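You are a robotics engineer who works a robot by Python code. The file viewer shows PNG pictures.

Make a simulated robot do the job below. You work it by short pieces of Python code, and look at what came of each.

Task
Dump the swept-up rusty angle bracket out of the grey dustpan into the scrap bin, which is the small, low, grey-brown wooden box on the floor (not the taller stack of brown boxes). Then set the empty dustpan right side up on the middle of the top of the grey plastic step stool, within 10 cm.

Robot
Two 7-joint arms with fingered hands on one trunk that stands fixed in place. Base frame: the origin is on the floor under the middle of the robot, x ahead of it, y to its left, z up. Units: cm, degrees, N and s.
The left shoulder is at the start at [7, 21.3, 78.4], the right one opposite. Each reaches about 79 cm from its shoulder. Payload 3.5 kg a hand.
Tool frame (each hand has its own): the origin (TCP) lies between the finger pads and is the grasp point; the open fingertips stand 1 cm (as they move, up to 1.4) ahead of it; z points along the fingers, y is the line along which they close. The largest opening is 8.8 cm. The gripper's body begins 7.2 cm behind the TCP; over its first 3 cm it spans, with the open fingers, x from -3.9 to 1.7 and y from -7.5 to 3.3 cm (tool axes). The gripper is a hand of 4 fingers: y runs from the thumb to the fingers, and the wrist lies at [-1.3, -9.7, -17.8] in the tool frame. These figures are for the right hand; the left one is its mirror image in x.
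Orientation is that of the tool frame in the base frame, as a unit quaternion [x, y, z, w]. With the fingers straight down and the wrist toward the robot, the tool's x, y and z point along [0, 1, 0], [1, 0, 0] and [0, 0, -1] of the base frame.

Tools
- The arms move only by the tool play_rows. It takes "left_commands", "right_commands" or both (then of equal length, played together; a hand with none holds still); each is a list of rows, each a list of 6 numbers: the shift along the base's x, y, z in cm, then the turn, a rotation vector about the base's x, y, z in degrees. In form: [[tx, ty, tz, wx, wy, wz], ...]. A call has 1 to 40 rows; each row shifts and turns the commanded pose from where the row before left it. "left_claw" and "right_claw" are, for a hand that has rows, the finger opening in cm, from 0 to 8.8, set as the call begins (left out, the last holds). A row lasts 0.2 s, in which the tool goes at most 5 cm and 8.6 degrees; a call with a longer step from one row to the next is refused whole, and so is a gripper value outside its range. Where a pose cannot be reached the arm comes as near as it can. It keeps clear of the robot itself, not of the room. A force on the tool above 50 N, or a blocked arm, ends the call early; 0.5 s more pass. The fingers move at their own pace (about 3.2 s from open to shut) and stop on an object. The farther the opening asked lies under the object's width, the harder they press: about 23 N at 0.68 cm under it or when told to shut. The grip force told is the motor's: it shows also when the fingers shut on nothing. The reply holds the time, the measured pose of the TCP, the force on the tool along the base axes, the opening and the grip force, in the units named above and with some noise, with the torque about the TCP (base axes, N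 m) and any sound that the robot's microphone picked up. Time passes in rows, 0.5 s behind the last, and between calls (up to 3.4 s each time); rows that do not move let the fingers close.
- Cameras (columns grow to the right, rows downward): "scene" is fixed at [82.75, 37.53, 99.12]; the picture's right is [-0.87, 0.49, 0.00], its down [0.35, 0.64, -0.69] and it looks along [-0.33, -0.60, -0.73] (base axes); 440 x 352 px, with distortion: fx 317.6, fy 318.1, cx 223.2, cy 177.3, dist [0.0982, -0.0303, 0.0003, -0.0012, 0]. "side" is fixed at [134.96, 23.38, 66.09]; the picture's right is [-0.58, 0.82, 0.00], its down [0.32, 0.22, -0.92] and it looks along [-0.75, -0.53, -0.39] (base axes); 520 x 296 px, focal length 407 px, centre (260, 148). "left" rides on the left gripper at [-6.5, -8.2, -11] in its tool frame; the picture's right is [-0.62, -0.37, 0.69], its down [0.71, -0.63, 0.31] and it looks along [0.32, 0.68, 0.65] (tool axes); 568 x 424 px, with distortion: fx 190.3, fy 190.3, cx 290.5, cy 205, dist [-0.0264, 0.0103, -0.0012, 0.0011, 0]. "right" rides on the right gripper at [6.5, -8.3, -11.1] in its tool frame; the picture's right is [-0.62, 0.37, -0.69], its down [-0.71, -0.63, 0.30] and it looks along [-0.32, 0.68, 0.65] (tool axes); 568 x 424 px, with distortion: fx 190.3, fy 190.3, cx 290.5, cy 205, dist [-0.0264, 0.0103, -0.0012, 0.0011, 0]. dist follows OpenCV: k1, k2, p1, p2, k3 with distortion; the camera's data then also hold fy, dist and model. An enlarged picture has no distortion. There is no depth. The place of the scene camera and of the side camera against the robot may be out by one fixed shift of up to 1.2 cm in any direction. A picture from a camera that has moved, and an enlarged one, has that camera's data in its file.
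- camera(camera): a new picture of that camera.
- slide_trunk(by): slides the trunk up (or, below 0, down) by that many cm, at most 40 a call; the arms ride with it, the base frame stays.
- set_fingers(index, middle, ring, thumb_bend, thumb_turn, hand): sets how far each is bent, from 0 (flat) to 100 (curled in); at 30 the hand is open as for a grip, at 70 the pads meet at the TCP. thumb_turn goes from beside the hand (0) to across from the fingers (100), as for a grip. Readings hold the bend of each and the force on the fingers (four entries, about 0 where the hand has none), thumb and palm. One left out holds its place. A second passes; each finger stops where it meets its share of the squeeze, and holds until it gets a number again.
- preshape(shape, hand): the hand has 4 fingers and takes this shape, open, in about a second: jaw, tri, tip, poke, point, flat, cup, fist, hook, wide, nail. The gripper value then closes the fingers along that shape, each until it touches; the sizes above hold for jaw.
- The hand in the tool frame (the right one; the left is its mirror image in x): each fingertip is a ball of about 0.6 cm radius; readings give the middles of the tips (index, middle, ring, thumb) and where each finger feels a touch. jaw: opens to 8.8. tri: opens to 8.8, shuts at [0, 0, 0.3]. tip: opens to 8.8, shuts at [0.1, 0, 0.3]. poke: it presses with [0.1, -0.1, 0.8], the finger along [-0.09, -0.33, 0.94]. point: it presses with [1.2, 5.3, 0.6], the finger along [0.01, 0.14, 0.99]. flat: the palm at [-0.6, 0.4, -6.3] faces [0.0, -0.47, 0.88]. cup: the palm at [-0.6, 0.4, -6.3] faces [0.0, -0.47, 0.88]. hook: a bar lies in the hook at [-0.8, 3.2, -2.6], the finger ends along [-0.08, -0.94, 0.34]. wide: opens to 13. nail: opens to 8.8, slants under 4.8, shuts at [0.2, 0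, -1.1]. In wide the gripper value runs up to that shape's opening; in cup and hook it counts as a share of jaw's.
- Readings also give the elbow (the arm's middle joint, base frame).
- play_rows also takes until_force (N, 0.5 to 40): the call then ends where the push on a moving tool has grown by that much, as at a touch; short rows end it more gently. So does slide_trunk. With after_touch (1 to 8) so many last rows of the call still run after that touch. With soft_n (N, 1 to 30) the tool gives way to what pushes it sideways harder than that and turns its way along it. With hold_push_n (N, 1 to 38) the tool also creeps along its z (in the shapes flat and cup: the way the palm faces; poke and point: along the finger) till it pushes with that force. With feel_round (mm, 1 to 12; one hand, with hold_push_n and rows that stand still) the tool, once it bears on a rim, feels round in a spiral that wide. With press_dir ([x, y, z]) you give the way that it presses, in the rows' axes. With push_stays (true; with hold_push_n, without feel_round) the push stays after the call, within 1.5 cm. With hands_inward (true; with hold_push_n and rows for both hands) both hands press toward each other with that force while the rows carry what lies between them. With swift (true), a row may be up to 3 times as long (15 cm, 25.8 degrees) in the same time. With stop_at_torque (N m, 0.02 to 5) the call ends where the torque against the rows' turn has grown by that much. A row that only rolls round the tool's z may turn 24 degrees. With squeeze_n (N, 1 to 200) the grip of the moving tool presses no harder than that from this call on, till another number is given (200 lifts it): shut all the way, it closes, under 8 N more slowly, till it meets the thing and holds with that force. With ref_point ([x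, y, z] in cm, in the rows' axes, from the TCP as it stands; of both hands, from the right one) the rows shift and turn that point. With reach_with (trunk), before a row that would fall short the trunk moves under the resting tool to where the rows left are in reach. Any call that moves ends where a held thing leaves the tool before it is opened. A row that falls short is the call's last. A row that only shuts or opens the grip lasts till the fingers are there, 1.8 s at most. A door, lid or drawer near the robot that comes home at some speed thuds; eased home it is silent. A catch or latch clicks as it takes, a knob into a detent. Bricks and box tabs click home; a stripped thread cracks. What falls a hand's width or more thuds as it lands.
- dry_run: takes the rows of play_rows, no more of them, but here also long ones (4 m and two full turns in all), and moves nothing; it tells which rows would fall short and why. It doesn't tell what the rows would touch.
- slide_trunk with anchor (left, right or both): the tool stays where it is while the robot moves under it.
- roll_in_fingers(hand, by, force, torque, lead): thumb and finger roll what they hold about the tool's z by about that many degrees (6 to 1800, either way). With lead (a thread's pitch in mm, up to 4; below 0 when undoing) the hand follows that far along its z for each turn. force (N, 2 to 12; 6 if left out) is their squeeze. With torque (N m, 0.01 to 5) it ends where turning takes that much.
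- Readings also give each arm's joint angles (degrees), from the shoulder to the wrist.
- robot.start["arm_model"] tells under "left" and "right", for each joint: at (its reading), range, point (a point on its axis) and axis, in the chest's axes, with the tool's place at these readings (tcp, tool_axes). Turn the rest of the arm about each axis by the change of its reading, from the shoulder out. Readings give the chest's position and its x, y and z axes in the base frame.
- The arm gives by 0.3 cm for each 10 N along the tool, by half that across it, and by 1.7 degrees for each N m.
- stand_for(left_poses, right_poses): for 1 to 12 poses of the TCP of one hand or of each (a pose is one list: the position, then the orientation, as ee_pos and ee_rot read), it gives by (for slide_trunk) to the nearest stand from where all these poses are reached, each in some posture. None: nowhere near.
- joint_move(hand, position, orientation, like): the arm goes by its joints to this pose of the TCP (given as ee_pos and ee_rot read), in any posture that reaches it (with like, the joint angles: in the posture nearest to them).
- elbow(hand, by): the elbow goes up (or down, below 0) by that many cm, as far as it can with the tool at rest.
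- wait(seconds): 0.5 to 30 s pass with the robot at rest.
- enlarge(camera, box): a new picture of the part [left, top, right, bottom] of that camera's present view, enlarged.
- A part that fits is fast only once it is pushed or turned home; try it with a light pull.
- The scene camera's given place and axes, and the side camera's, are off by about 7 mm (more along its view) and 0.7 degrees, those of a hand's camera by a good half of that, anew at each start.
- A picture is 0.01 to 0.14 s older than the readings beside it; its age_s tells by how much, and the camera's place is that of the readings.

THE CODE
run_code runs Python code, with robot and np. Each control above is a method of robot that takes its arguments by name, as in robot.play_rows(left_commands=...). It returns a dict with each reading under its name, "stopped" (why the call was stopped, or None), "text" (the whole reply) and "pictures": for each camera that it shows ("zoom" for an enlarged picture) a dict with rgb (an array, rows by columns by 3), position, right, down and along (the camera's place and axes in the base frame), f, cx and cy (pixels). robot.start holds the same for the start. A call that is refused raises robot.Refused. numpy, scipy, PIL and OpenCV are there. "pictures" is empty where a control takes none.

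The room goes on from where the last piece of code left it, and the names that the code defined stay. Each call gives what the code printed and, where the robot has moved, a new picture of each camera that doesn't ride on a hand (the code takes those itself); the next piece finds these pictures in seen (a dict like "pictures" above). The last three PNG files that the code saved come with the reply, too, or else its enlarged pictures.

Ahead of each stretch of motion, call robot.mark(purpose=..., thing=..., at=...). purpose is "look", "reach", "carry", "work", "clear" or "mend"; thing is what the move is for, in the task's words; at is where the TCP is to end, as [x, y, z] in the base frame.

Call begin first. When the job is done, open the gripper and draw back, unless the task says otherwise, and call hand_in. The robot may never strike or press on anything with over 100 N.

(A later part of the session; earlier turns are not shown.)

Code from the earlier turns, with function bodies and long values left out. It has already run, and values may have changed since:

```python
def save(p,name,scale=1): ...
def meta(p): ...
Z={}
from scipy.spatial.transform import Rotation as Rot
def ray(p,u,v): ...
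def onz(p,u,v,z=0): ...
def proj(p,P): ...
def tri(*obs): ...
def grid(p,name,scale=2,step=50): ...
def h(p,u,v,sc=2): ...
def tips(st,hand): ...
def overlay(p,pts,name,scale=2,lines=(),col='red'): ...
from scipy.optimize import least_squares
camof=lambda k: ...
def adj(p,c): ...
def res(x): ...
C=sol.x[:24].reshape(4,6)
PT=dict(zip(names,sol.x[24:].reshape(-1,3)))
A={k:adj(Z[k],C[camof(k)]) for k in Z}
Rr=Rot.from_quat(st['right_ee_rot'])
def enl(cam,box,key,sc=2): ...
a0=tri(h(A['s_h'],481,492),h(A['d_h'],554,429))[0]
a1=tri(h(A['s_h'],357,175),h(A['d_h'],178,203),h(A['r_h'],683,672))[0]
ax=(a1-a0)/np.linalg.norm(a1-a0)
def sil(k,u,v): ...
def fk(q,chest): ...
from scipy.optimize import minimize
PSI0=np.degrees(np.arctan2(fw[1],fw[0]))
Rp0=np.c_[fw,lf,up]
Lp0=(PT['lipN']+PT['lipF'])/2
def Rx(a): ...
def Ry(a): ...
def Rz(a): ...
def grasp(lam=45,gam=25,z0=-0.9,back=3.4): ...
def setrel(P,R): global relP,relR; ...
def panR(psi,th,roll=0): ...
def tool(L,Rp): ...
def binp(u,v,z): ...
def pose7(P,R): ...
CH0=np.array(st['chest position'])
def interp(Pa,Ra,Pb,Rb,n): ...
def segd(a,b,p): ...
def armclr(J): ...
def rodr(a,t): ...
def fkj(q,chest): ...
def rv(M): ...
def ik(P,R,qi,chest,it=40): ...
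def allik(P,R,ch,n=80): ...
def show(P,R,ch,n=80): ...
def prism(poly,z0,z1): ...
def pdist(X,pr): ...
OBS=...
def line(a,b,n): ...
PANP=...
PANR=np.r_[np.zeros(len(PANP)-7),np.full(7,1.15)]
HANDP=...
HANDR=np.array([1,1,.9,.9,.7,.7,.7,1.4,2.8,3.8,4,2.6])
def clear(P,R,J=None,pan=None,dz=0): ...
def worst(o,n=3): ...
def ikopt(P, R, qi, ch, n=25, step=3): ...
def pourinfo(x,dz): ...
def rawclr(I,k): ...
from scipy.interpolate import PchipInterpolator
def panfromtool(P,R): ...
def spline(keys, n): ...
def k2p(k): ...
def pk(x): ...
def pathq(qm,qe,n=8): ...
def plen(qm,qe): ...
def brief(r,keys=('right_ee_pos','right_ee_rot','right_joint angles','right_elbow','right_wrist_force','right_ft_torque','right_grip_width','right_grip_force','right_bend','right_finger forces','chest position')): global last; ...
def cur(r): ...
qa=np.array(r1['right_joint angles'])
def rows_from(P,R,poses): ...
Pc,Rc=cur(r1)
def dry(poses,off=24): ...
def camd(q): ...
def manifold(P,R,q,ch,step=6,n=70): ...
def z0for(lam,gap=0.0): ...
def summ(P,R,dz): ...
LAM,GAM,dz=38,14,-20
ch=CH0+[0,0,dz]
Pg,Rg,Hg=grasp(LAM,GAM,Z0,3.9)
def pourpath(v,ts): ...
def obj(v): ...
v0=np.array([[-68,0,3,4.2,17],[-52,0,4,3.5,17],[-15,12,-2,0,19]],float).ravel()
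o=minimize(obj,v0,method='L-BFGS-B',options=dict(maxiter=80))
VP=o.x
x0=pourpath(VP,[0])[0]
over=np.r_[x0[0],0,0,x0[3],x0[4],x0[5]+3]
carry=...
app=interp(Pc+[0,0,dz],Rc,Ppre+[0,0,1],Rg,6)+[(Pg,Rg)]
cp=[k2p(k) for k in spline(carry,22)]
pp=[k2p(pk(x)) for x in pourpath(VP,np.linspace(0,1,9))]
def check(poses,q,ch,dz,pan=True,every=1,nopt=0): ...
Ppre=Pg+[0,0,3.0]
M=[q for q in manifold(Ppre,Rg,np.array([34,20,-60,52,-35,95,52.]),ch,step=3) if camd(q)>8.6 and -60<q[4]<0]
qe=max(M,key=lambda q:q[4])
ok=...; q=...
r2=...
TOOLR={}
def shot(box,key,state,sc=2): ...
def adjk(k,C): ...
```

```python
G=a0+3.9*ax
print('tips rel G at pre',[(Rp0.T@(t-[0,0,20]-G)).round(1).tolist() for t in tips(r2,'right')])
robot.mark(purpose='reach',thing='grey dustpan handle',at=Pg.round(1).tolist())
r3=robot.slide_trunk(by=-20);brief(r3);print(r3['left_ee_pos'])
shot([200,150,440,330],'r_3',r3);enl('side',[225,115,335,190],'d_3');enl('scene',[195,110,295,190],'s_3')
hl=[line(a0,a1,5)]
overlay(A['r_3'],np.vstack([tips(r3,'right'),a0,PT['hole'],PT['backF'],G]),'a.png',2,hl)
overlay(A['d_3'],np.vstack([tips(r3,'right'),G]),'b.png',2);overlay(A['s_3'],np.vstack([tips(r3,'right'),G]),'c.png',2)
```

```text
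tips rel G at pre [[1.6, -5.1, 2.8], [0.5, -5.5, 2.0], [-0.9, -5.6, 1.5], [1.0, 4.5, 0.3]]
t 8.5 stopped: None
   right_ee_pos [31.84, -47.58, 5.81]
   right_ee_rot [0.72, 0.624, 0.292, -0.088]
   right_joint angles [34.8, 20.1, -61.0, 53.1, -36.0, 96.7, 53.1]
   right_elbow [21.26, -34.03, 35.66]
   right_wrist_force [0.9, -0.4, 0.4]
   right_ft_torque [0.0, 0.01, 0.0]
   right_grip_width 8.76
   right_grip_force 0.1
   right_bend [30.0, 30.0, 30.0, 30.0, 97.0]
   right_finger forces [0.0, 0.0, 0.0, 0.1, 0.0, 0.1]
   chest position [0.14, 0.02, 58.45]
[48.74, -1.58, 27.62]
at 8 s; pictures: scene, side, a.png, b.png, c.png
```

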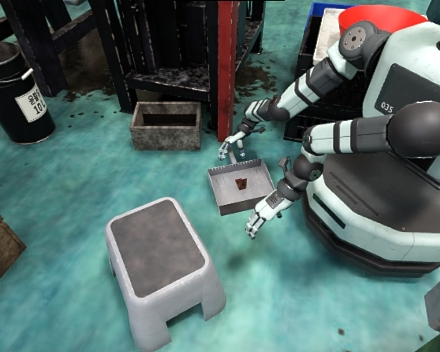

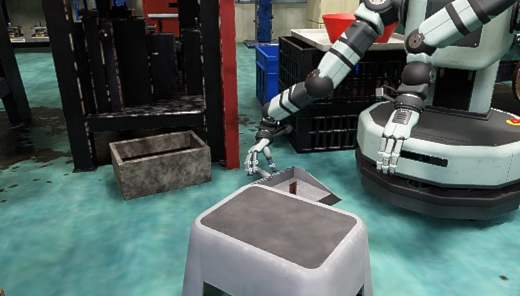

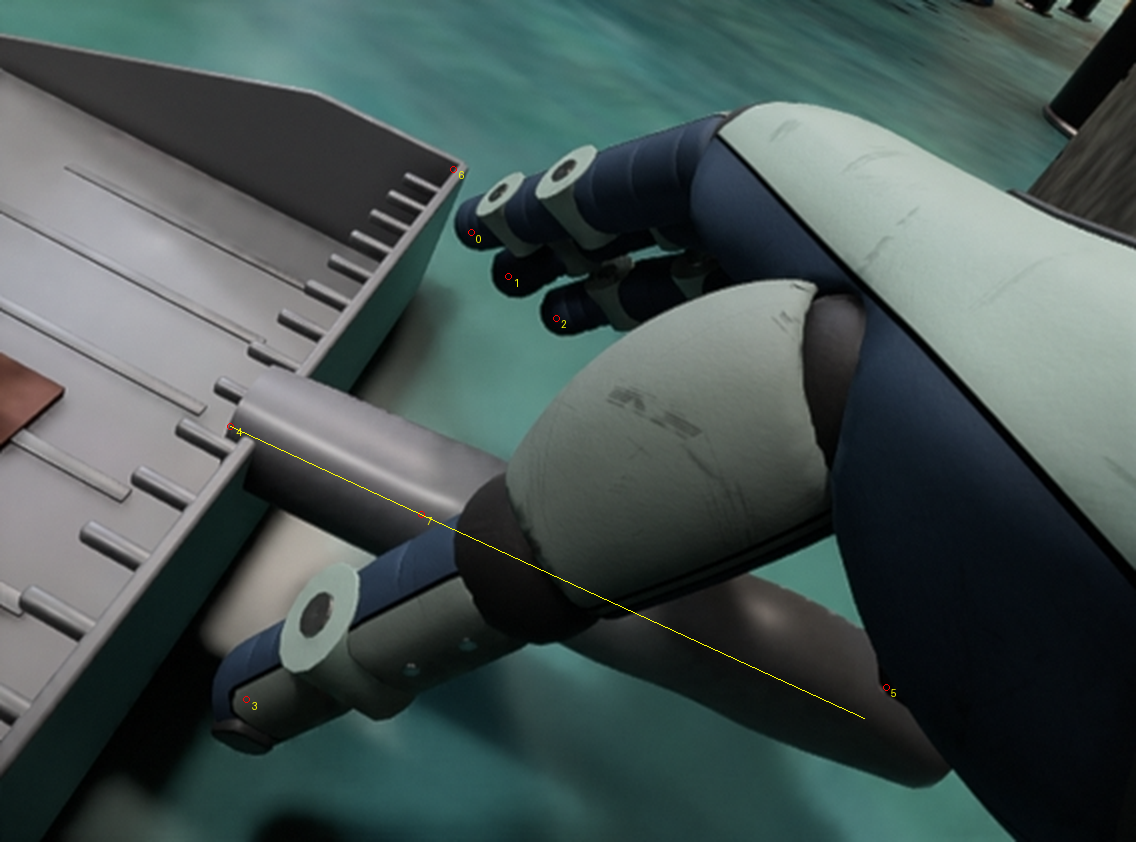

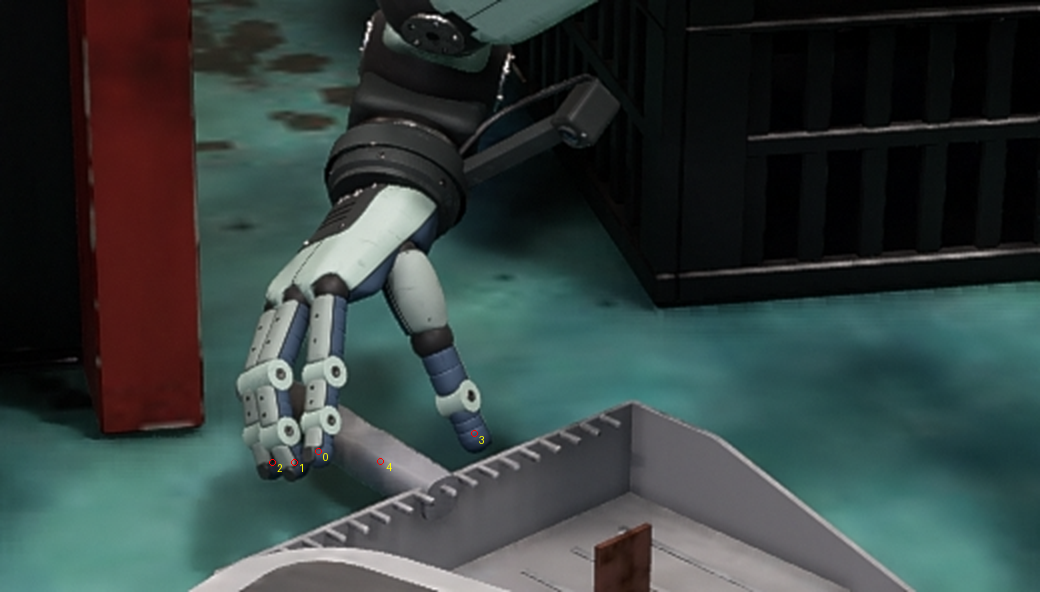

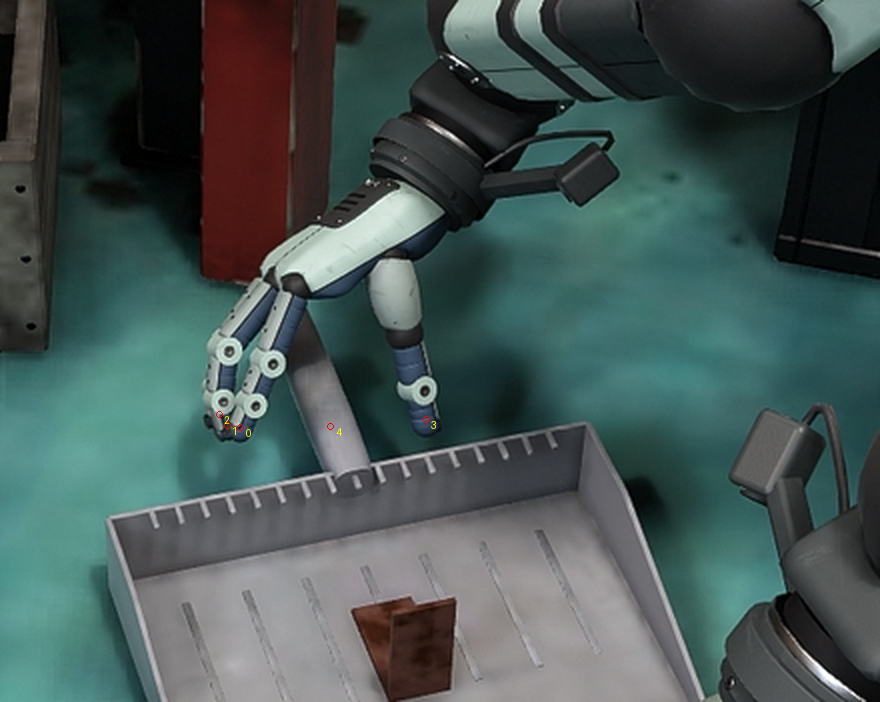

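```python
def ease(n): 
    t=np.linspace(0,1,n+1)[1:];return t*t*(3-2*t)
Pcmd,Rcmd=Ppre.copy(),Rg.copy()
def go(poses,**kw):
    global Pcmd,Rcmd
    rows=rows_from(Pcmd,Rcmd,poses);r=robot.play_rows(right_commands=rows,**kw)
    if r['stopped'] is None: Pcmd,Rcmd=poses[-1]
    else: Pcmd,Rcmd=cur(r)
    brief(r);return r
r4=go([(Ppre+(Pg-Ppre)*t,Rg) for t in ease(6)],right_claw=4.5)
print(r4['text'])
if r4['stopped'] is None and np.linalg.norm(r4['right_wrist_force'])<5 and np.linalg.norm(cur(r4)[0]-Pg)<0.4:
    r5=go([(Pg,Rg)]*7,right_claw=0);print(r5['text'])
shot([200,150,440,330],'r_4',last);enl('side',[225,125,335,200],'d_4');enl('scene',[195,115,295,195],'s_4')
overlay(A['r_4'],np.vstack([tips(last,'right'),a0,PT['hole'],PT['backF'],G]),'a.png',2,hl)
overlay(A['d_4'],np.vstack([tips(last,'right'),PT['backN'],a0]),'b.png',2);overlay(A['s_4'],np.vstack([tips(last,'right'),PT['backN'],PT['backF']]),'c.png',2)
```

```text
t 10.1 stopped: None
   right_ee_pos [31.75, -47.59, 2.86]
   right_ee_rot [0.72, 0.624, 0.292, -0.088]
   right_joint angles [31.5, 24.8, -53.0, 40.3, -30.1, 88.2, 54.1]
   right_elbow [18.78, -35.65, 35.41]
   right_wrist_force [0.2, 0.4, 0.2]
   right_ft_torque [0.02, -0.01, -0.03]
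   right_grip_width 4.19
   right_grip_force 0.1
   right_bend [51.0, 50.0, 49.0, 52.0, 100.0]
   right_finger forces [0.1, 0.1, 0.0, 0.1, 0.0, 0.0]
   chest position [0.13, 0.01, 58.45]
time: 10.1
left_ee_pos: [48.75, -1.58, 27.57]
left_ee_rot: [0.707, 0.707, 0.0, -0.002]
left_wrist_force: [-0.2, 1.0, 0.7]
left_ft_torque: [0.02, 0.02, -0.01]
left_grip_width: 8.75
left_grip_force: 0.0
left_shape: jaw
left_bend: [30.0, 30.0, 30.0, 30.0, 97.0]
left_finger forces: [0.1, 0.0, 0.1, 0.0, 0.0, 0.0]
left_fingertips: [[-0.46, 4.84, 0.15], [0.91, 5.01, 0.34], [2.36, 4.95, 0.02], [-0.02, -5.05, 0.17]]
left_joint angles: [109.0, -5.2, 51.9, 99.9, 56.8, 23.6, 14.2]
left_elbow: [35.15, 16.21, 66.33]
right_ee_pos: [31.75, -47.59, 2.86]
right_ee_rot: [0.72, 0.624, 0.292, -0.088]
right_wrist_force: [0.2, 0.4, 0.2]
right_ft_torque: [0.02, -0.01, -0.03]
right_grip_width: 4.19
right_grip_force: 0.1
right_shape: jaw
right_bend: [51.0, 50.0, 49.0, 52.0, 100.0]
right_finger forces: [0.1, 0.1, 0.0, 0.1, 0.0, 0.0]
right_fingertips: [[0.48, 2.73, 0.29], [-0.9, 2.75, 0.32], [-2.29, 2.91, -0.03], [0.04, -2.73, 0.19]]
right_joint angles: [31.5, 24.8, -53.0, 40.3, -30.1, 88.2, 54.1]
right_elbow: [18.78, -35.65, 35.41]
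right joints allow a turn about the tool's z of: [160.0, -10.0]
trunk travel left (down, up): [-14.7, 69.3]
chest position: [0.13, 0.01, 58.45]
chest axes: [[1.0, 0.0, -0.0026], [0.0, 1.0, 0.0018], [0.0026, -0.0018, 1.0]]
t 14.4 stopped: None
   right_ee_pos [31.96, -47.59, 2.74]
   right_ee_rot [0.72, 0.625, 0.29, -0.087]
   right_joint angles [31.6, 24.8, -53.0, 40.4, -30.0, 88.0, 54.0]
   right_elbow [18.97, -35.94, 35.58]
   right_wrist_force [0.4, -0.1, 0.4]
   right_ft_torque [-0.15, 0.04, 0.0]
   right_grip_width 0.64
   right_grip_force 22.9
   right_bend [70.0, 73.0, 73.0, 67.0, 100.0]
   right_finger forces [16.4, 0.0, 4.0, 0.1, 18.5, 1.5]
   chest position [0.14, -0.0, 58.45]
time: 14.4
left_ee_pos: [48.78, -1.66, 27.55]
left_ee_rot: [0.707, 0.707, 0.0, -0.002]
left_wrist_force: [0.2, 0.4, 1.3]
left_mean force: [-0.05, 0.1, 0.01]
left_ft_torque: [0.02, -0.03, 0.01]
left_grip_width: 8.75
left_grip_force: 0.1
left_shape: jaw
left_bend: [30.0, 30.0, 30.0, 30.0, 97.0]
left_finger forces: [0.1, 0.0, 0.1, 0.0, 0.0, 0.1]
left_fingertips: [[-0.46, 4.84, 0.15], [0.91, 5.01, 0.34], [2.36, 4.95, 0.02], [-0.02, -5.05, 0.17]]
left_joint angles: [109.0, -5.2, 51.9, 99.9, 56.8, 23.6, 14.2]
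left_elbow: [35.15, 16.21, 66.33]
right_ee_pos: [31.96, -47.59, 2.74]
right_ee_rot: [0.72, 0.625, 0.29, -0.087]
right_wrist_force: [0.4, -0.1, 0.4]
right_mean force: [0.01, -0.09, 0.01]
right_ft_torque: [-0.15, 0.04, 0.0]
right_grip_width: 0.64
right_grip_force: 22.9
right_shape: jaw
right_bend: [70.0, 73.0, 73.0, 67.0, 100.0]
right_finger forces: [16.4, 0.0, 4.0, 0.1, 18.5, 1.5]
right_fingertips: [[0.27, 0.86, 0.22], [-0.92, -0.15, -0.03], [-2.22, -0.15, -0.26], [0.0, -0.39, 0.0]]
right_touch: [[0.55, 1.2, -0.7], -, [-2.5, 1.79, -6.0], [0.04, -0.9, -1.71]]
right_joint angles: [31.6, 24.8, -53.0, 40.4, -30.0, 88.0, 54.0]
right_elbow: [18.97, -35.94, 35.58]
right joints allow a turn about the tool's z of: [160.0, -10.0]
trunk travel left (down, up): [-14.7, 69.3]
chest position: [0.14, -0.0, 58.45]
chest axes: [[1.0, 0.0, -0.0028], [0.0, 1.0, 0.0021], [0.0028, -0.0021, 1.0]]
at 14 s; pictures: scene, side, a.png, b.png, c.png
```

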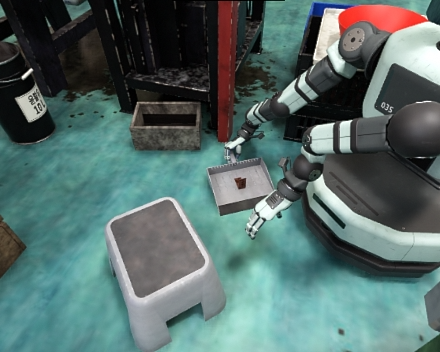

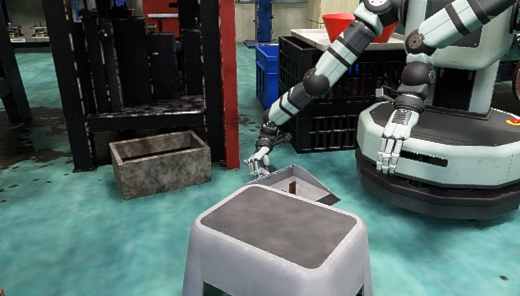

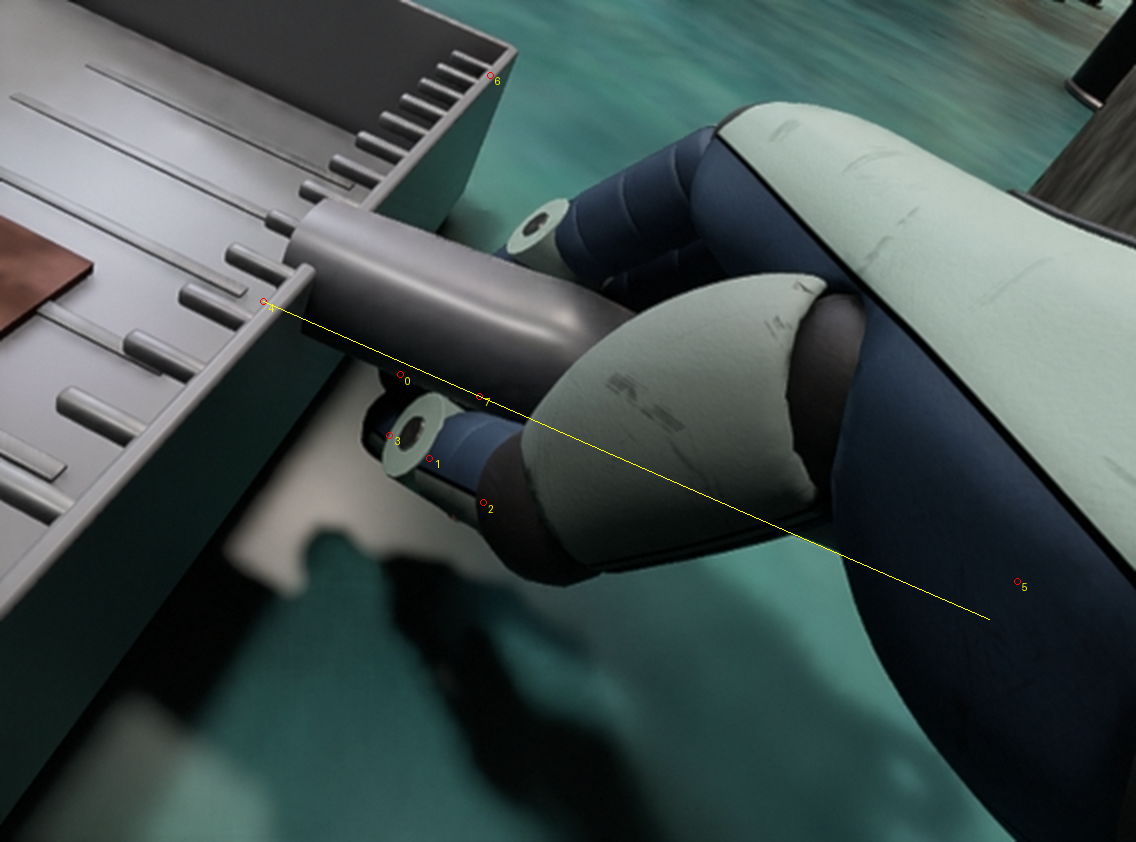

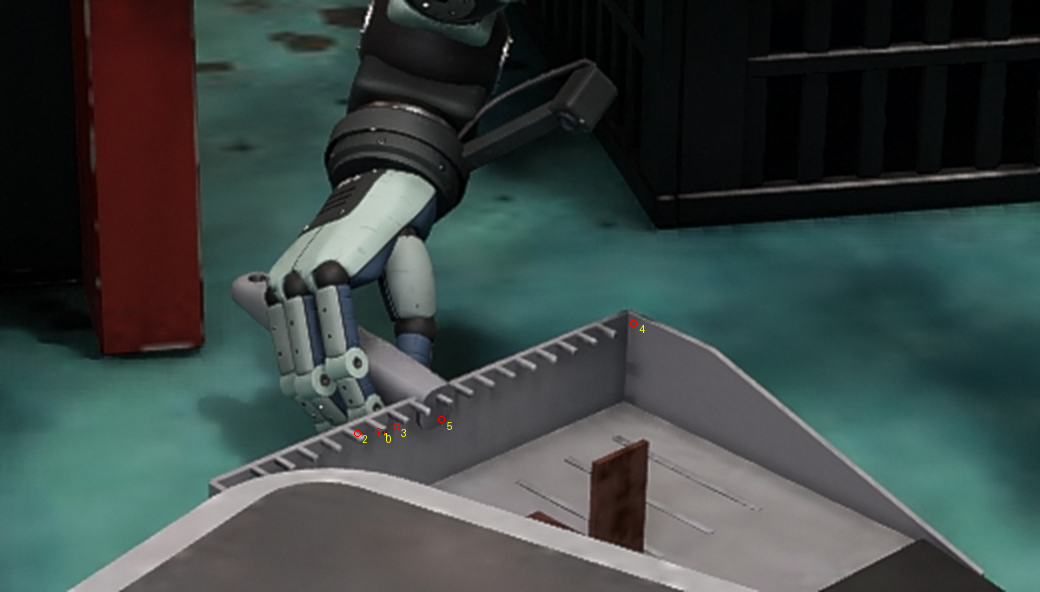

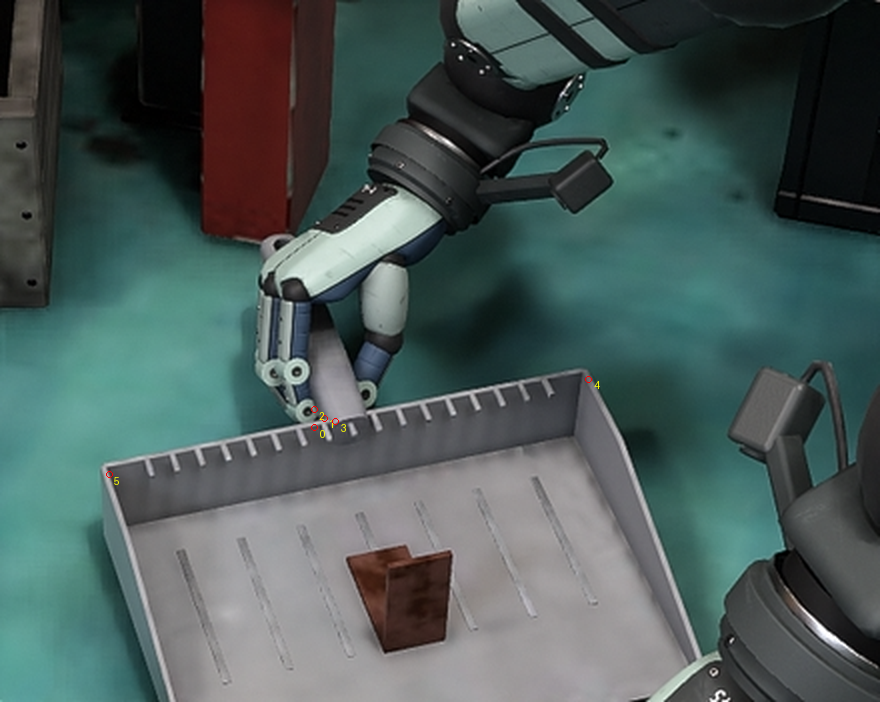

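```python
PM={k:Rp0.T@(PT[k]-Lp0) for k in('hole','backN','backF','lipN','lipF','rampN','rampF')}
print({k:v.round(2).tolist() for k,v in PM.items()})
def fitpan(obs,L,Rp):
    def f(x):
        R=Rot.from_rotvec(np.radians(x[3:])).as_matrix()@Rp;o=[]
        for k,n,u,v in obs:
            oo,dd=ray(*h(A[k],u,v));w=L+x[:3]+R@PM[n]-oo;o+=list(w-dd*(w@dd))
        return o
    s_=least_squares(f,np.zeros(6));R=Rot.from_rotvec(np.radians(s_.x[3:])).as_matrix()@Rp
    print('fit L',(L+s_.x[:3]).round(2),'psi,th,roll',(Rot.from_matrix(R).as_euler('ZYX',degrees=True)*[1,1,-1]).round(1),'max res',np.abs(s_.fun).max().round(2))
    return L+s_.x[:3],R
L1,Rp1=fitpan([('d_4','backN',629,311),('s_4','backN',586,370),('s_4','backF',103,466),('r_4','backF',516,50),('d_4','backF',209,483),('d_4','hole',257,278),('d_4','rampN',919,540)],Lp0,Rp0)
def panlines(L,Rp): return [np.array([L+Rp@PM[k] for k in('lipN','lipF','backF','backN','lipN')]),np.array([L+Rp@(PM['backN']+PM['backF'])/2,L+Rp@PM['hole']])]
enl('scene',[195,135,295,225],'s_5');overlay(A['s_5'],[L1+Rp1@v for v in PM.values()],'a.png',2)
shot(None,'r_5',last);overlay(A['r_5'],[L1+Rp1@v for v in PM.values()],'b.png',2)
```

```text
{'hole': [-32.9, -0.12, 5.81], 'backN': [-21.5, 12.12, 4.62], 'backF': [-21.47, -12.12, 4.62], 'lipN': [-0.03, 12.11, 0.07], 'lipF': [0.03, -12.11, 0.06], 'rampN': [-4.26, 11.81, 0.74], 'rampF': [-4.29, -11.81, 0.79]}
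fit L [ 37.4  -24.53   0.07] psi,th,roll [76.3  1.6 -0.1] max res 0.18
at 14 s; pictures: a.png, r_5.png, b.png
```

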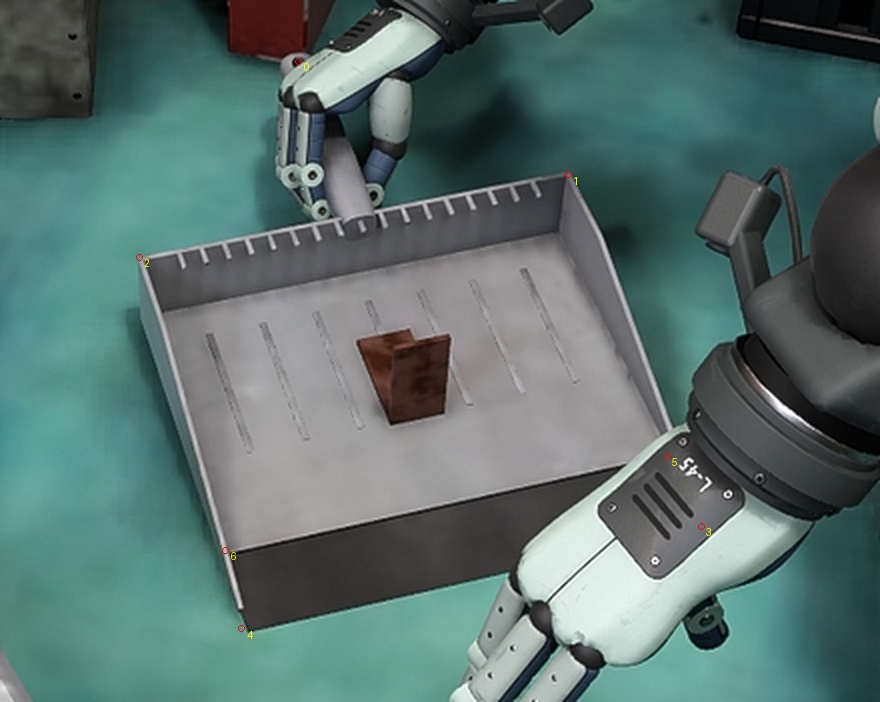

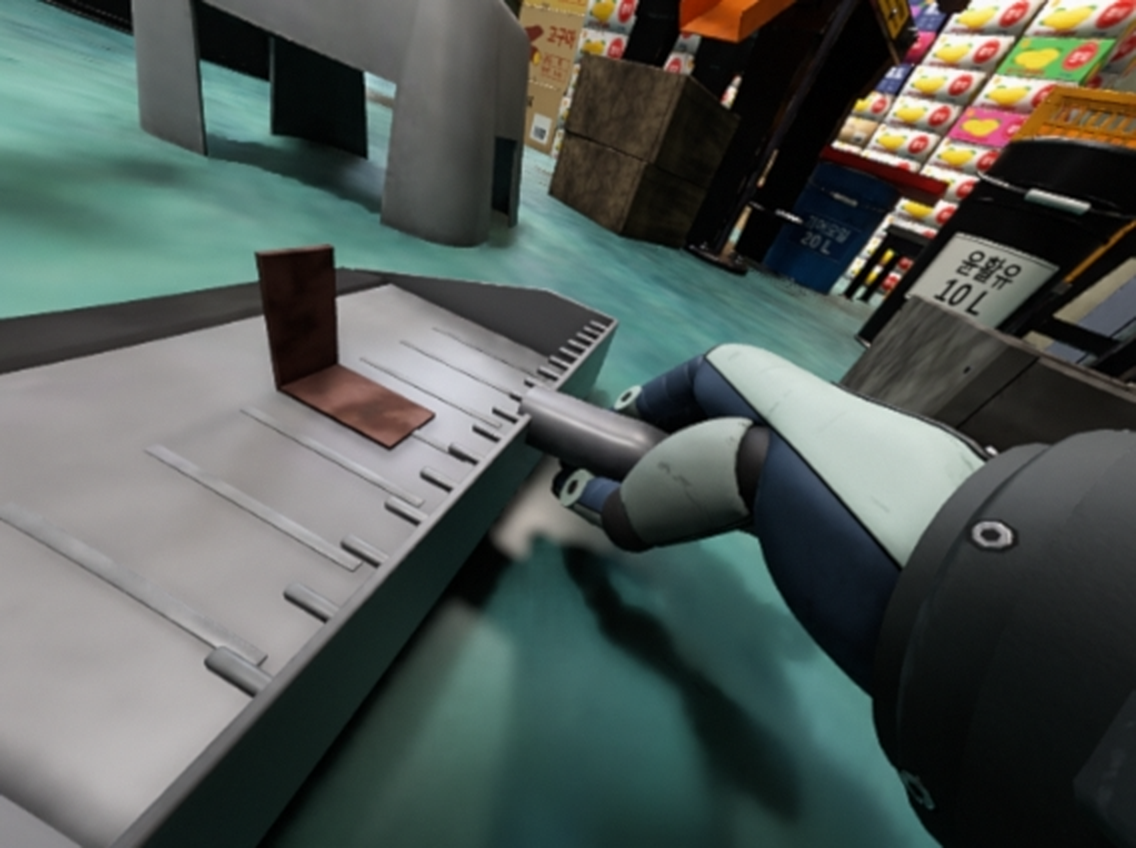

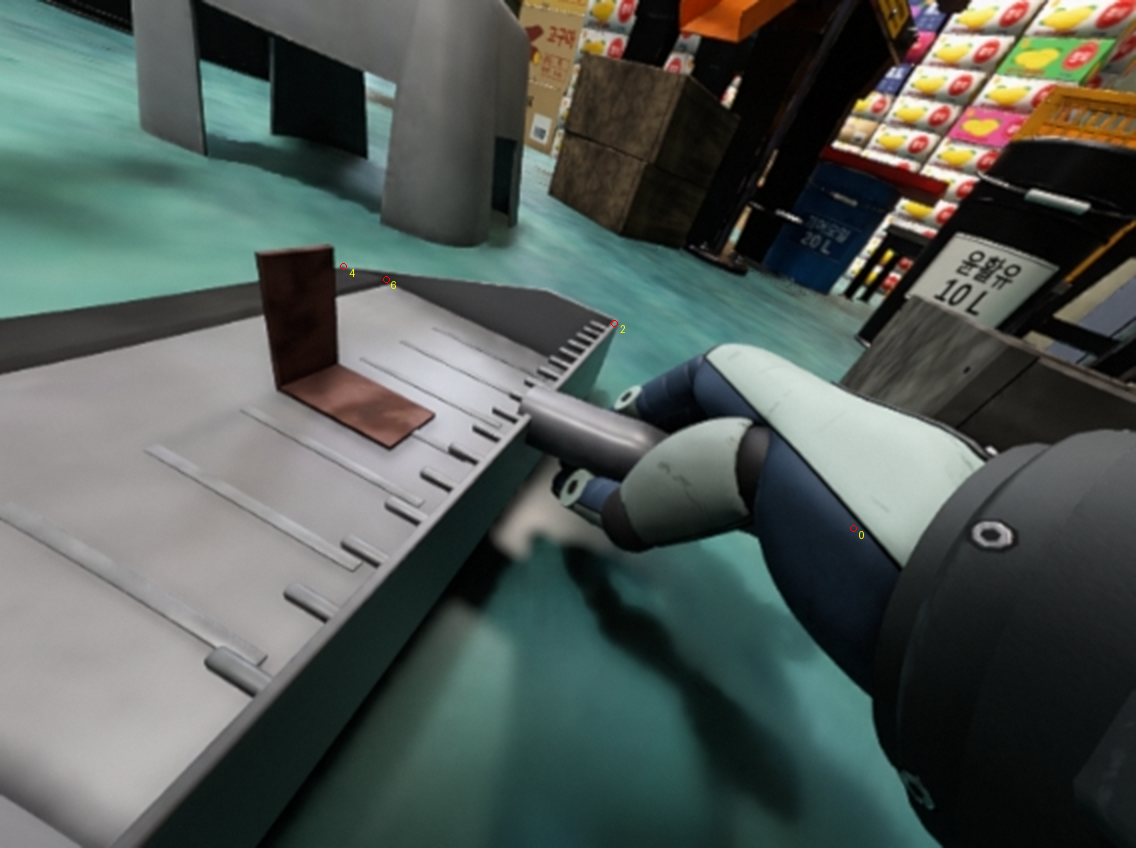

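```python
def setrel2(P,R,L,Rp):
    global relP,relR
    relP=Rp.T@(P-L);relR=Rp.T@R
setrel2(Pg,Rg,L1,Rp1)
x0=pourpath(VP,[0])[0];over=np.r_[x0[0],0,0,x0[3],x0[4],x0[5]+4]
carry=[np.r_[Pg,76.3,1.6,0],np.r_[Pg+[.6,-.2,2.5],73,-1,0],np.r_[Pg+[4.2,-2.6,6],60,-4,0],[41,-53,13,42,-4,0],[48.5,-57,23,5,-4,0],[49,-56,27,-35,-4,0],pk(over)]
ck=spline(carry,24);cp=[k2p(k) for k in ck];pp=[k2p(pk(x)) for x in pourpath(VP,np.linspace(0,1,9))]
Pc,Rc=Pcmd,Rcmd;t_=dry(cp+pp,0);print(t_)
qn=np.array(last['right_joint angles']);check(cp,qn,ch,dz,every=2)
if t_.startswith('every row'):
    f=PchipInterpolator([0,.35,1],np.array(carry[:3]))
    seg=[k2p(f(t)) for t in ease(9)]
    robot.mark(purpose='carry',thing='grey dustpan with the rusty angle bracket',at=pk(over)[:3].round(1).tolist())
    r6=go(seg);print(r6.get('right_touch'),[l for l in r6['text'].split('\n') if 'sound' in l or 'heard' in l])
    L_,Rp_=panfromtool(*cur(r6))
    enl('scene',[175,110,295,206],'s_6');enl('side',[205,110,355,195],'d_6');shot(None,'r_6',last)
    for k,n in(('s_6','a'),('d_6','b'),('r_6','c')): overlay(A[k],[L_+Rp_@v for v in PM.values()],n+'.png',2)
```

```text
every row is in reach
0 [ 33. -48.   5.] [ 35.  23. -56.  48. -35.  93.  54.] 0.0 cam 8.8 el [ 21. -35.  36.] post:5.6(hand) bin:11.1(hand) stoolB:11.1(pan)
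2 [ 35. -50.   8.] [ 42.  22. -54.  56. -40.  91.  56.] 0.0 cam 8.6 el [ 23. -35.  38.] post:4.8(hand) stoolB:5.5(pan) bin:8.6(hand)
4 [ 38. -52.  11.] [ 52.  21. -50.  66. -42.  85.  56.] 0.0 cam 9.2 el [ 27. -34.  41.] post:4.9(hand) stoolB:6.1(pan) bin:6.7(hand)
6 [ 41. -53.  13.] [ 64.  22. -43.  75. -40.  77.  54.] 0.0 cam 10.1 el [ 30. -34.  45.] stoolB:5.7(pan) bin:5.9(hand) post:6.1(hand)
8 [ 44. -55.  16.] [ 79.  26. -34.  83. -31.  67.  52.] 0.0 cam 11.0 el [ 32. -36.  51.] stoolB:5.0(pan) stoolT:6.7(pan) bin:7.2(hand)
10 [ 47. -56.  20.] [ 94.  32. -23.  89. -13.  58.  52.] 0.0 cam 11.7 el [ 32. -38.  58.] bin:7.2(pan) stoolT:7.7(pan) stoolB:8.9(pan)
12 [ 48. -57.  23.] [104.  40.  -7.  91.  13.  53.  56.] 0.0 cam 11.8 el [ 29. -40.  61.] bin:8.6(pan) post:11.5(pan) stoolT:12.6(pan)
14 [ 49. -57.  25.] [104.  45.  13.  90.  45.  50.  67.] 0.0 cam 11.4 el [ 28. -42.  61.] bin:10.1(pan) post:13.3(pan) stoolT:17.0(pan)
16 [ 49. -56.  26.] [98. 42. 28. 82. 70. 41. 82.] 0.0 cam 11.7 el [ 30. -40.  59.] bin:11.6(pan) post:15.2(hand) tray:17.2(upper)
18 [ 49. -56.  27.] [93. 35. 35. 67. 81. 28. 88.] 0.0 cam 12.8 el [ 32. -37.  57.] bin:12.4(pan) post:14.7(pan) tray:17.2(upper)
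20 [ 48. -56.  26.] [86. 26. 33. 48. 84. 11. 87.] 0.0 cam 14.2 el [ 34. -33.  54.] post:11.3(pan) bin:11.5(pan) tray:17.2(upper)
22 [ 46. -57.  24.] [ 71.  14.   4.  20.  81. -31.  84.] 0.0 cam 16.6 el [ 33. -28.  47.] post:7.3(pan) bin:9.2(pan) shelf:9.9(pan)
23 [ 44. -57.  22.] [ 69.  11. -20.  23.  67. -57. 100.] 0.0 cam 17.3 el [ 33. -28.  46.] post:5.4(pan) shelf:6.4(pan) bin:7.5(pan)
t 16.7 stopped: None
   right_ee_pos [36.08, -50.08, 8.82]
   right_ee_rot [0.789, 0.505, 0.343, -0.067]
   right_joint angles [44.5, 21.4, -54.2, 59.8, -41.6, 91.1, 56.2]
   right_elbow [24.28, -34.31, 38.18]
   right_wrist_force [1.3, -0.5, -2.9]
   right_ft_torque [-0.31, 0.17, 0.01]
   right_grip_width 0.62
   right_grip_force 23.1
   right_bend [71.0, 73.0, 72.0, 67.0, 100.0]
   right_finger forces [17.6, 0.0, 4.5, 0.0, 20.9, 3.6]
   chest position [0.16, -0.0, 58.45]
[[0.7, 1.07, -0.71], None, [-2.62, 1.8, -6.05], [0.14, -1.02, -1.71]] []
at 17 s; pictures: scene, side, a.png, b.png, c.png
```

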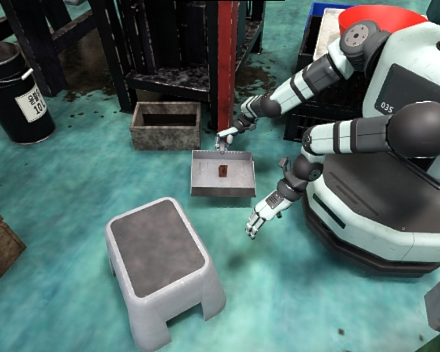

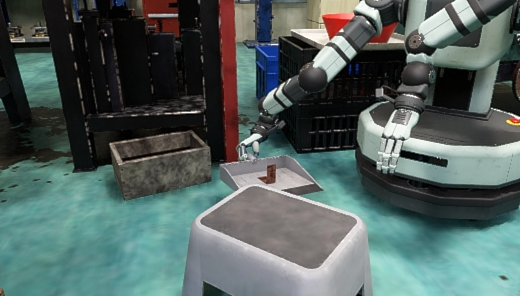

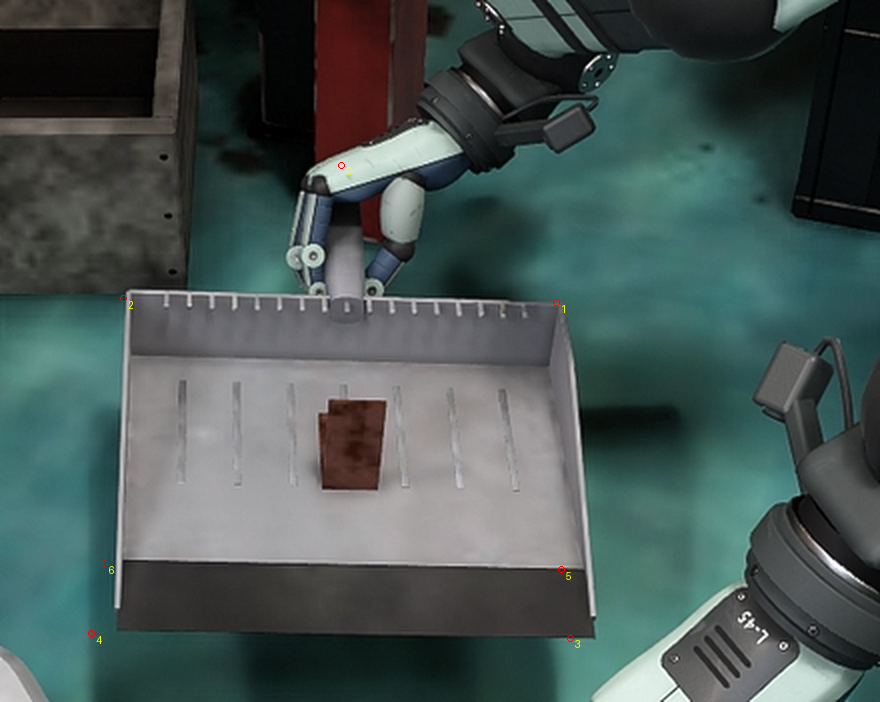

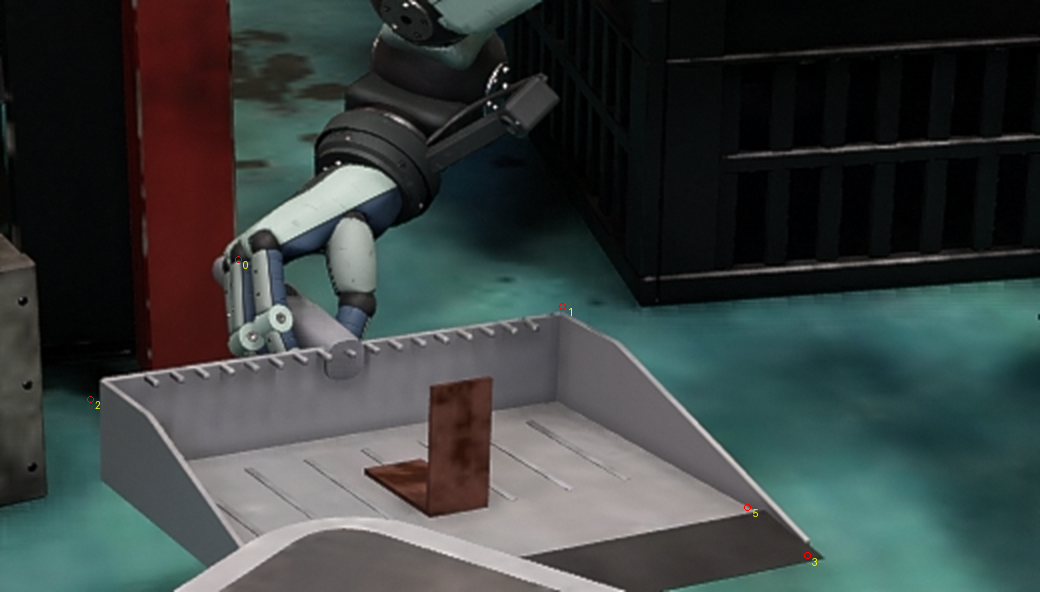

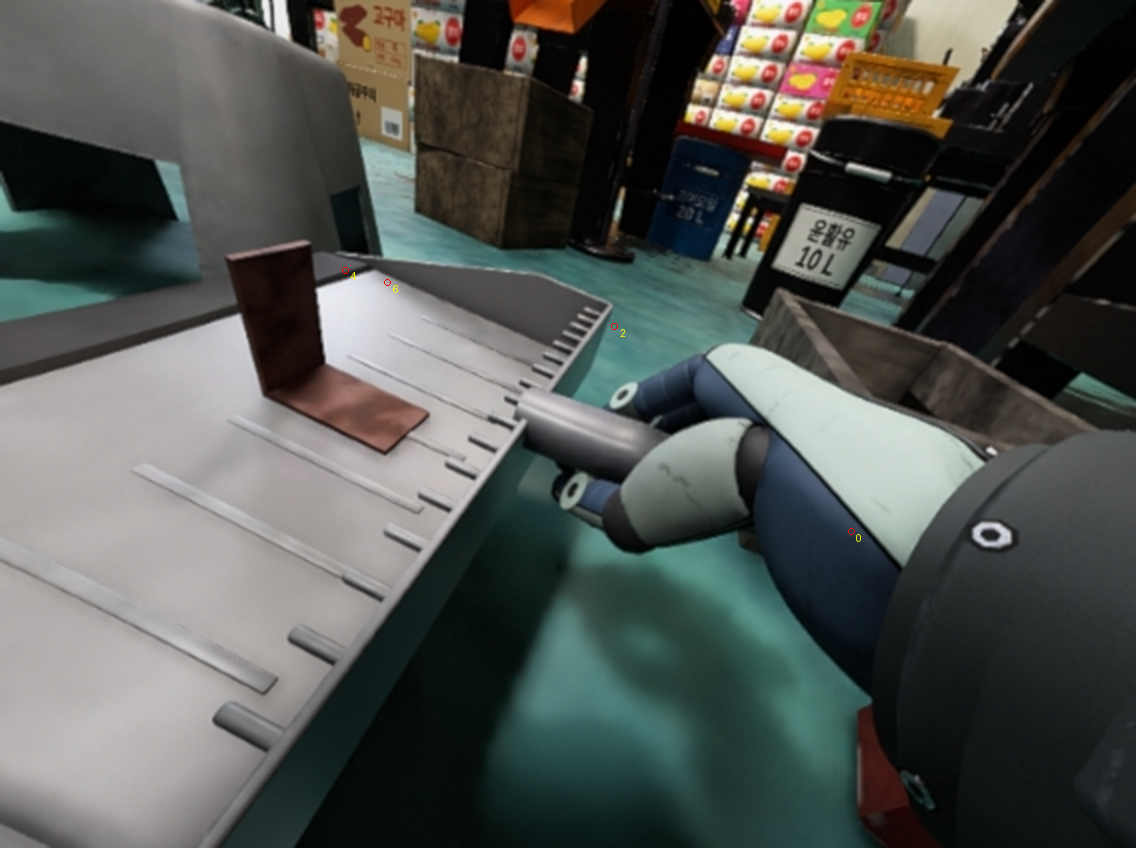

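```python
L2,Rp2=fitpan([('s_6','backF',128,291),('s_6','backN',562,303),('s_6','lipF',117,630),('s_6','lipN',595,638),('d_6','backF',102,379),('d_6','backN',561,312),('d_6','lipN',825,559),('r_6','backF',611,305)],L_,Rp_)
setrel2(Pcmd,Rcmd,L2,Rp2)
o=minimize(obj,VP,method='L-BFGS-B',options=dict(maxiter=80));VP=o.x;print(o.fun,VP.reshape(3,5).round(1))
def showpour():
  for x in pourpath(VP,np.linspace(0,1,7)):
    I=pourinfo(x,dz);print(x.round(1),'tilt',I['tilt'].round(),'reach',I['reach'].round(1),'a',I['a'].round(0),I['uv'].round(1).tolist(),worst(clear(I['P'],I['R'],None,(I['L'],I['Rp']),dz),4))
showpour()
def eul(R): return Rot.from_matrix(R).as_euler('ZYX',degrees=True)*[1,1,-1]
x0=pourpath(VP,[0])[0];over=np.r_[x0[0]+3,-2,0,x0[3],x0[4]+1,x0[5]+5]
carry=[np.r_[Pcmd,eul(Rp2)],[41,-53,13.5,44,-4,2],[48.5,-57,23,5,-4,1],[48.5,-56.5,26,-35,-4,0],pk(over)]
cp=[k2p(k) for k in spline(carry,24)];pp=[k2p(pk(x)) for x in pourpath(VP,np.linspace(0,1,9))]
Pc,Rc=Pcmd,Rcmd;t_=dry(cp+pp,0);print(t_)
qn=np.array(last['right_joint angles']);check(cp,qn,ch,dz,every=2)
```

```text
fit L [ 46.61 -28.68   8.52] psi,th,roll [63.7 -3.6  4.4] max res 0.12
15.135898743936833 [[-66.5  -1.6   4.5   4.4  16.2]
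 [-71.7   0.8   3.8   1.9  24.7]
 [ -6.6  17.4  -0.4  -1.   20.3]]
[-66.5  10.   -1.6   4.5   4.4  16.2] tilt 10.0 reach 55.5 a -9.0 [[6.5, 2.2], [5.5, 0.9]] bin:3.2(pan) post:5.1(pan) shelf:6.3(pan) leg:11.3(pan)
[-66.2  18.7  -0.4   4.2   3.6  18.7] tilt 19.0 reach 55.4 a -1.0 [[6.5, 1.7], [6.4, 1.5]] post:4.4(pan) shelf:5.4(pan) bin:5.9(pan) leg:10.5(pan)
[-62.1  27.3   1.6   3.7   2.7  20.4] tilt 27.0 reach 55.4 a 3.0 [[6.2, 1.2], [6.6, 1.6]] shelf:4.1(pan) post:4.4(pan) bin:7.5(pan) leg:8.5(pan)
[-54.1  36.    4.3   2.9   1.8  21.5] tilt 36.0 reach 55.5 a 6.0 [[5.8, 0.8], [6.2, 1.9]] shelf:3.2(pan) leg:5.3(pan) post:6.0(hand) rackin:8.1(pan)
[-42.2  44.7   7.9   2.    0.9  21.8] tilt 45.0 reach 55.6 a 8.0 [[5.0, 0.7], [5.2, 2.2]] shelf:3.1(pan) leg:4.8(pan) post:5.1(pan) rackin:6.2(pan)
[-26.3  53.3  12.2   0.9  -0.1  21.4] tilt 54.0 reach 55.6 a 9.0 [[3.7, 0.8], [3.4, 2.5]] rackin:3.0(pan) shelf:3.2(pan) leg:6.2(hand) bin:7.4(pan)
[-6.6 62.  17.4 -0.4 -1.  20.3] tilt 63.0 reach 55.1 a 9.0 [[1.8, 0.9], [0.8, 2.3]] rackin:3.0(pan) shelf:4.2(pan) bin:5.9(pan) post:6.1(pan)
every row is in reach
0 [ 37. -51.  10.] [ 48.  21. -52.  63. -42.  87.  56.] 0.0 cam 8.9 el [ 26. -34.  40.] post:4.7(hand) stoolB:5.0(pan) bin:7.2(hand)
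2 [ 40. -52.  12.] [ 58.  21. -49.  71. -43.  81.  56.] 0.0 cam 9.5 el [ 29. -34.  43.] post:5.3(hand) stoolB:5.9(pan) bin:6.2(hand)
4 [ 42. -53.  14.] [ 69.  22. -43.  79. -39.  73.  55.] 0.0 cam 10.3 el [ 31. -34.  47.] stoolB:5.8(pan) bin:6.1(hand) post:6.6(hand)
6 [ 44. -55.  17.] [ 82.  26. -35.  85. -29.  63.  55.] 0.0 cam 11.1 el [ 32. -36.  53.] stoolB:5.5(pan) stoolT:6.6(pan) bin:7.5(hand)
8 [ 47. -56.  20.] [ 95.  30. -25.  90. -12.  55.  57.] 0.0 cam 11.6 el [ 32. -37.  58.] stoolT:6.8(pan) bin:8.0(pan) stoolB:8.4(pan)
10 [ 48. -57.  22.] [103.  35. -13.  91.   9.  49.  62.] 0.0 cam 11.8 el [ 31. -39.  61.] bin:8.9(pan) stoolT:11.0(pan) post:11.3(pan)
12 [ 48. -57.  24.] [106.  39.   0.  91.  33.  45.  71.] 0.0 cam 11.7 el [ 30. -40.  62.] bin:9.7(pan) post:12.4(pan) stoolT:15.5(pan)
14 [ 48. -57.  25.] [103.  39.  12.  87.  53.  38.  83.] 0.0 cam 11.9 el [ 30. -39.  61.] bin:10.6(pan) post:14.0(hand) tray:17.2(upper)
16 [ 48. -57.  26.] [100.  35.  20.  79.  67.  27.  91.] 0.0 cam 12.8 el [ 32. -38.  60.] bin:11.4(pan) post:15.0(hand) tray:17.2(upper)
18 [ 48. -57.  26.] [95. 31. 24. 67. 74. 15. 94.] 0.0 cam 13.9 el [ 33. -35.  58.] bin:11.7(pan) post:14.0(pan) tray:17.2(upper)
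20 [ 47. -57.  25.] [88. 26. 26. 53. 79.  5. 94.] 0.0 cam 14.7 el [ 34. -33.  55.] post:10.7(pan) bin:10.8(pan) shelf:16.6(pan)
22 [ 45. -57.  23.] [80. 23. 26. 37. 83. -6. 92.] 0.0 cam 15.5 el [ 34. -32.  51.] post:6.6(pan) bin:9.1(pan) shelf:10.2(pan)
23 [ 43. -57.  22.] [ 74.  19.  21.  25.  84. -17.  89.] 0.0 cam 16.1 el [ 33. -30.  48.] post:4.7(pan) shelf:7.1(pan) bin:8.0(pan)
at 17 s; pictures: scene, side
```

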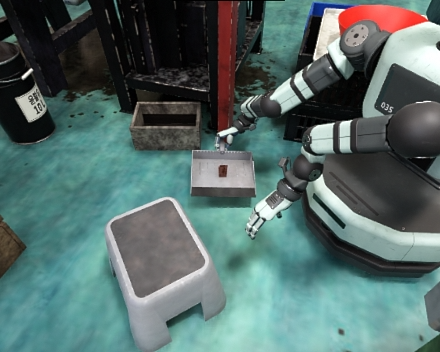

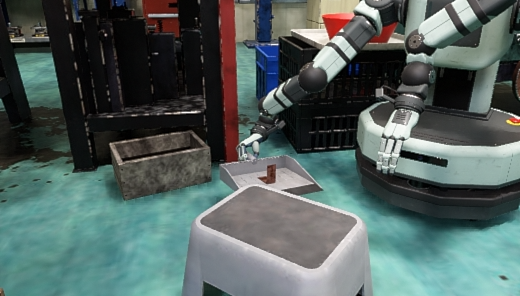

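```python
def trap(n,a=0.22):
    t=(np.arange(n)+.5)/n;v=np.minimum(1,np.minimum(t,1-t)/a);v=np.sin(v*np.pi/2);return np.cumsum(v)/v.sum()
def splinet(keys,ts):
    keys=np.array(keys,float);dk=np.diff(keys,axis=0)
    s_=np.r_[0,np.cumsum(np.hypot(np.linalg.norm(dk[:,:3],axis=1),0.45*np.linalg.norm(dk[:,3:],axis=1)))]
    f=PchipInterpolator(s_/s_[-1],keys);return [f(min(t,1)) for t in ts]
def maxstep(poses):
    r=np.array(rows_from(Pcmd,Rcmd,poses));return np.linalg.norm(r[:,:3],axis=1).max().round(2),np.linalg.norm(r[:,3:],axis=1).max().round(2)
over=np.array([-64,-2,0,5.8,5.6,20.5]);carry[-1]=pk(over)
seg=[k2p(k) for k in splinet(carry,trap(26))];print(maxstep(seg));t_=dry(seg,0);print(t_)
if t_.startswith('every row'):
    robot.mark(purpose='carry',thing='grey dustpan with the rusty angle bracket',at=seg[-1][0].round(1).tolist())
    r7=go(seg);print(r7.get('right_touch'))
    L_,Rp_=panfromtool(Pcmd,Rcmd)
    enl('scene',[115,45,265,165],'s_7');enl('side',[70,70,300,200],'d_7');shot(None,'r_7',last)
    for k,n in(('s_7','a'),('d_7','b'),('r_7','c')): overlay(A[k],[L_+Rp_@v for v in PM.values()],n+'.png',2)
```

```text
(np.float64(2.18), np.float64(6.82))
every row is in reach
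t 22.3 stopped: None
   right_ee_pos [44.81, -56.96, 21.48]
   right_ee_rot [0.805, -0.496, 0.217, 0.242]
   right_joint angles [70.4, 13.3, -8.4, 23.5, 71.0, -46.3, 99.5]
   right_elbow [33.4, -28.71, 45.96]
   right_wrist_force [0.3, -0.8, -3.5]
   right_ft_torque [0.3, 0.11, 0.03]
   right_grip_width 0.49
   right_grip_force 23.5
   right_bend [70.0, 73.0, 73.0, 67.0, 100.0]
   right_finger forces [17.9, 0.2, 3.2, 0.1, 19.4, 4.2]
   chest position [0.23, -0.15, 58.43]
[[0.77, 1.07, -0.68], None, [-2.51, 1.75, -6.19], [0.03, -1.01, -1.62]]
at 22 s; pictures: scene, side, a.png, b.png, c.png
```

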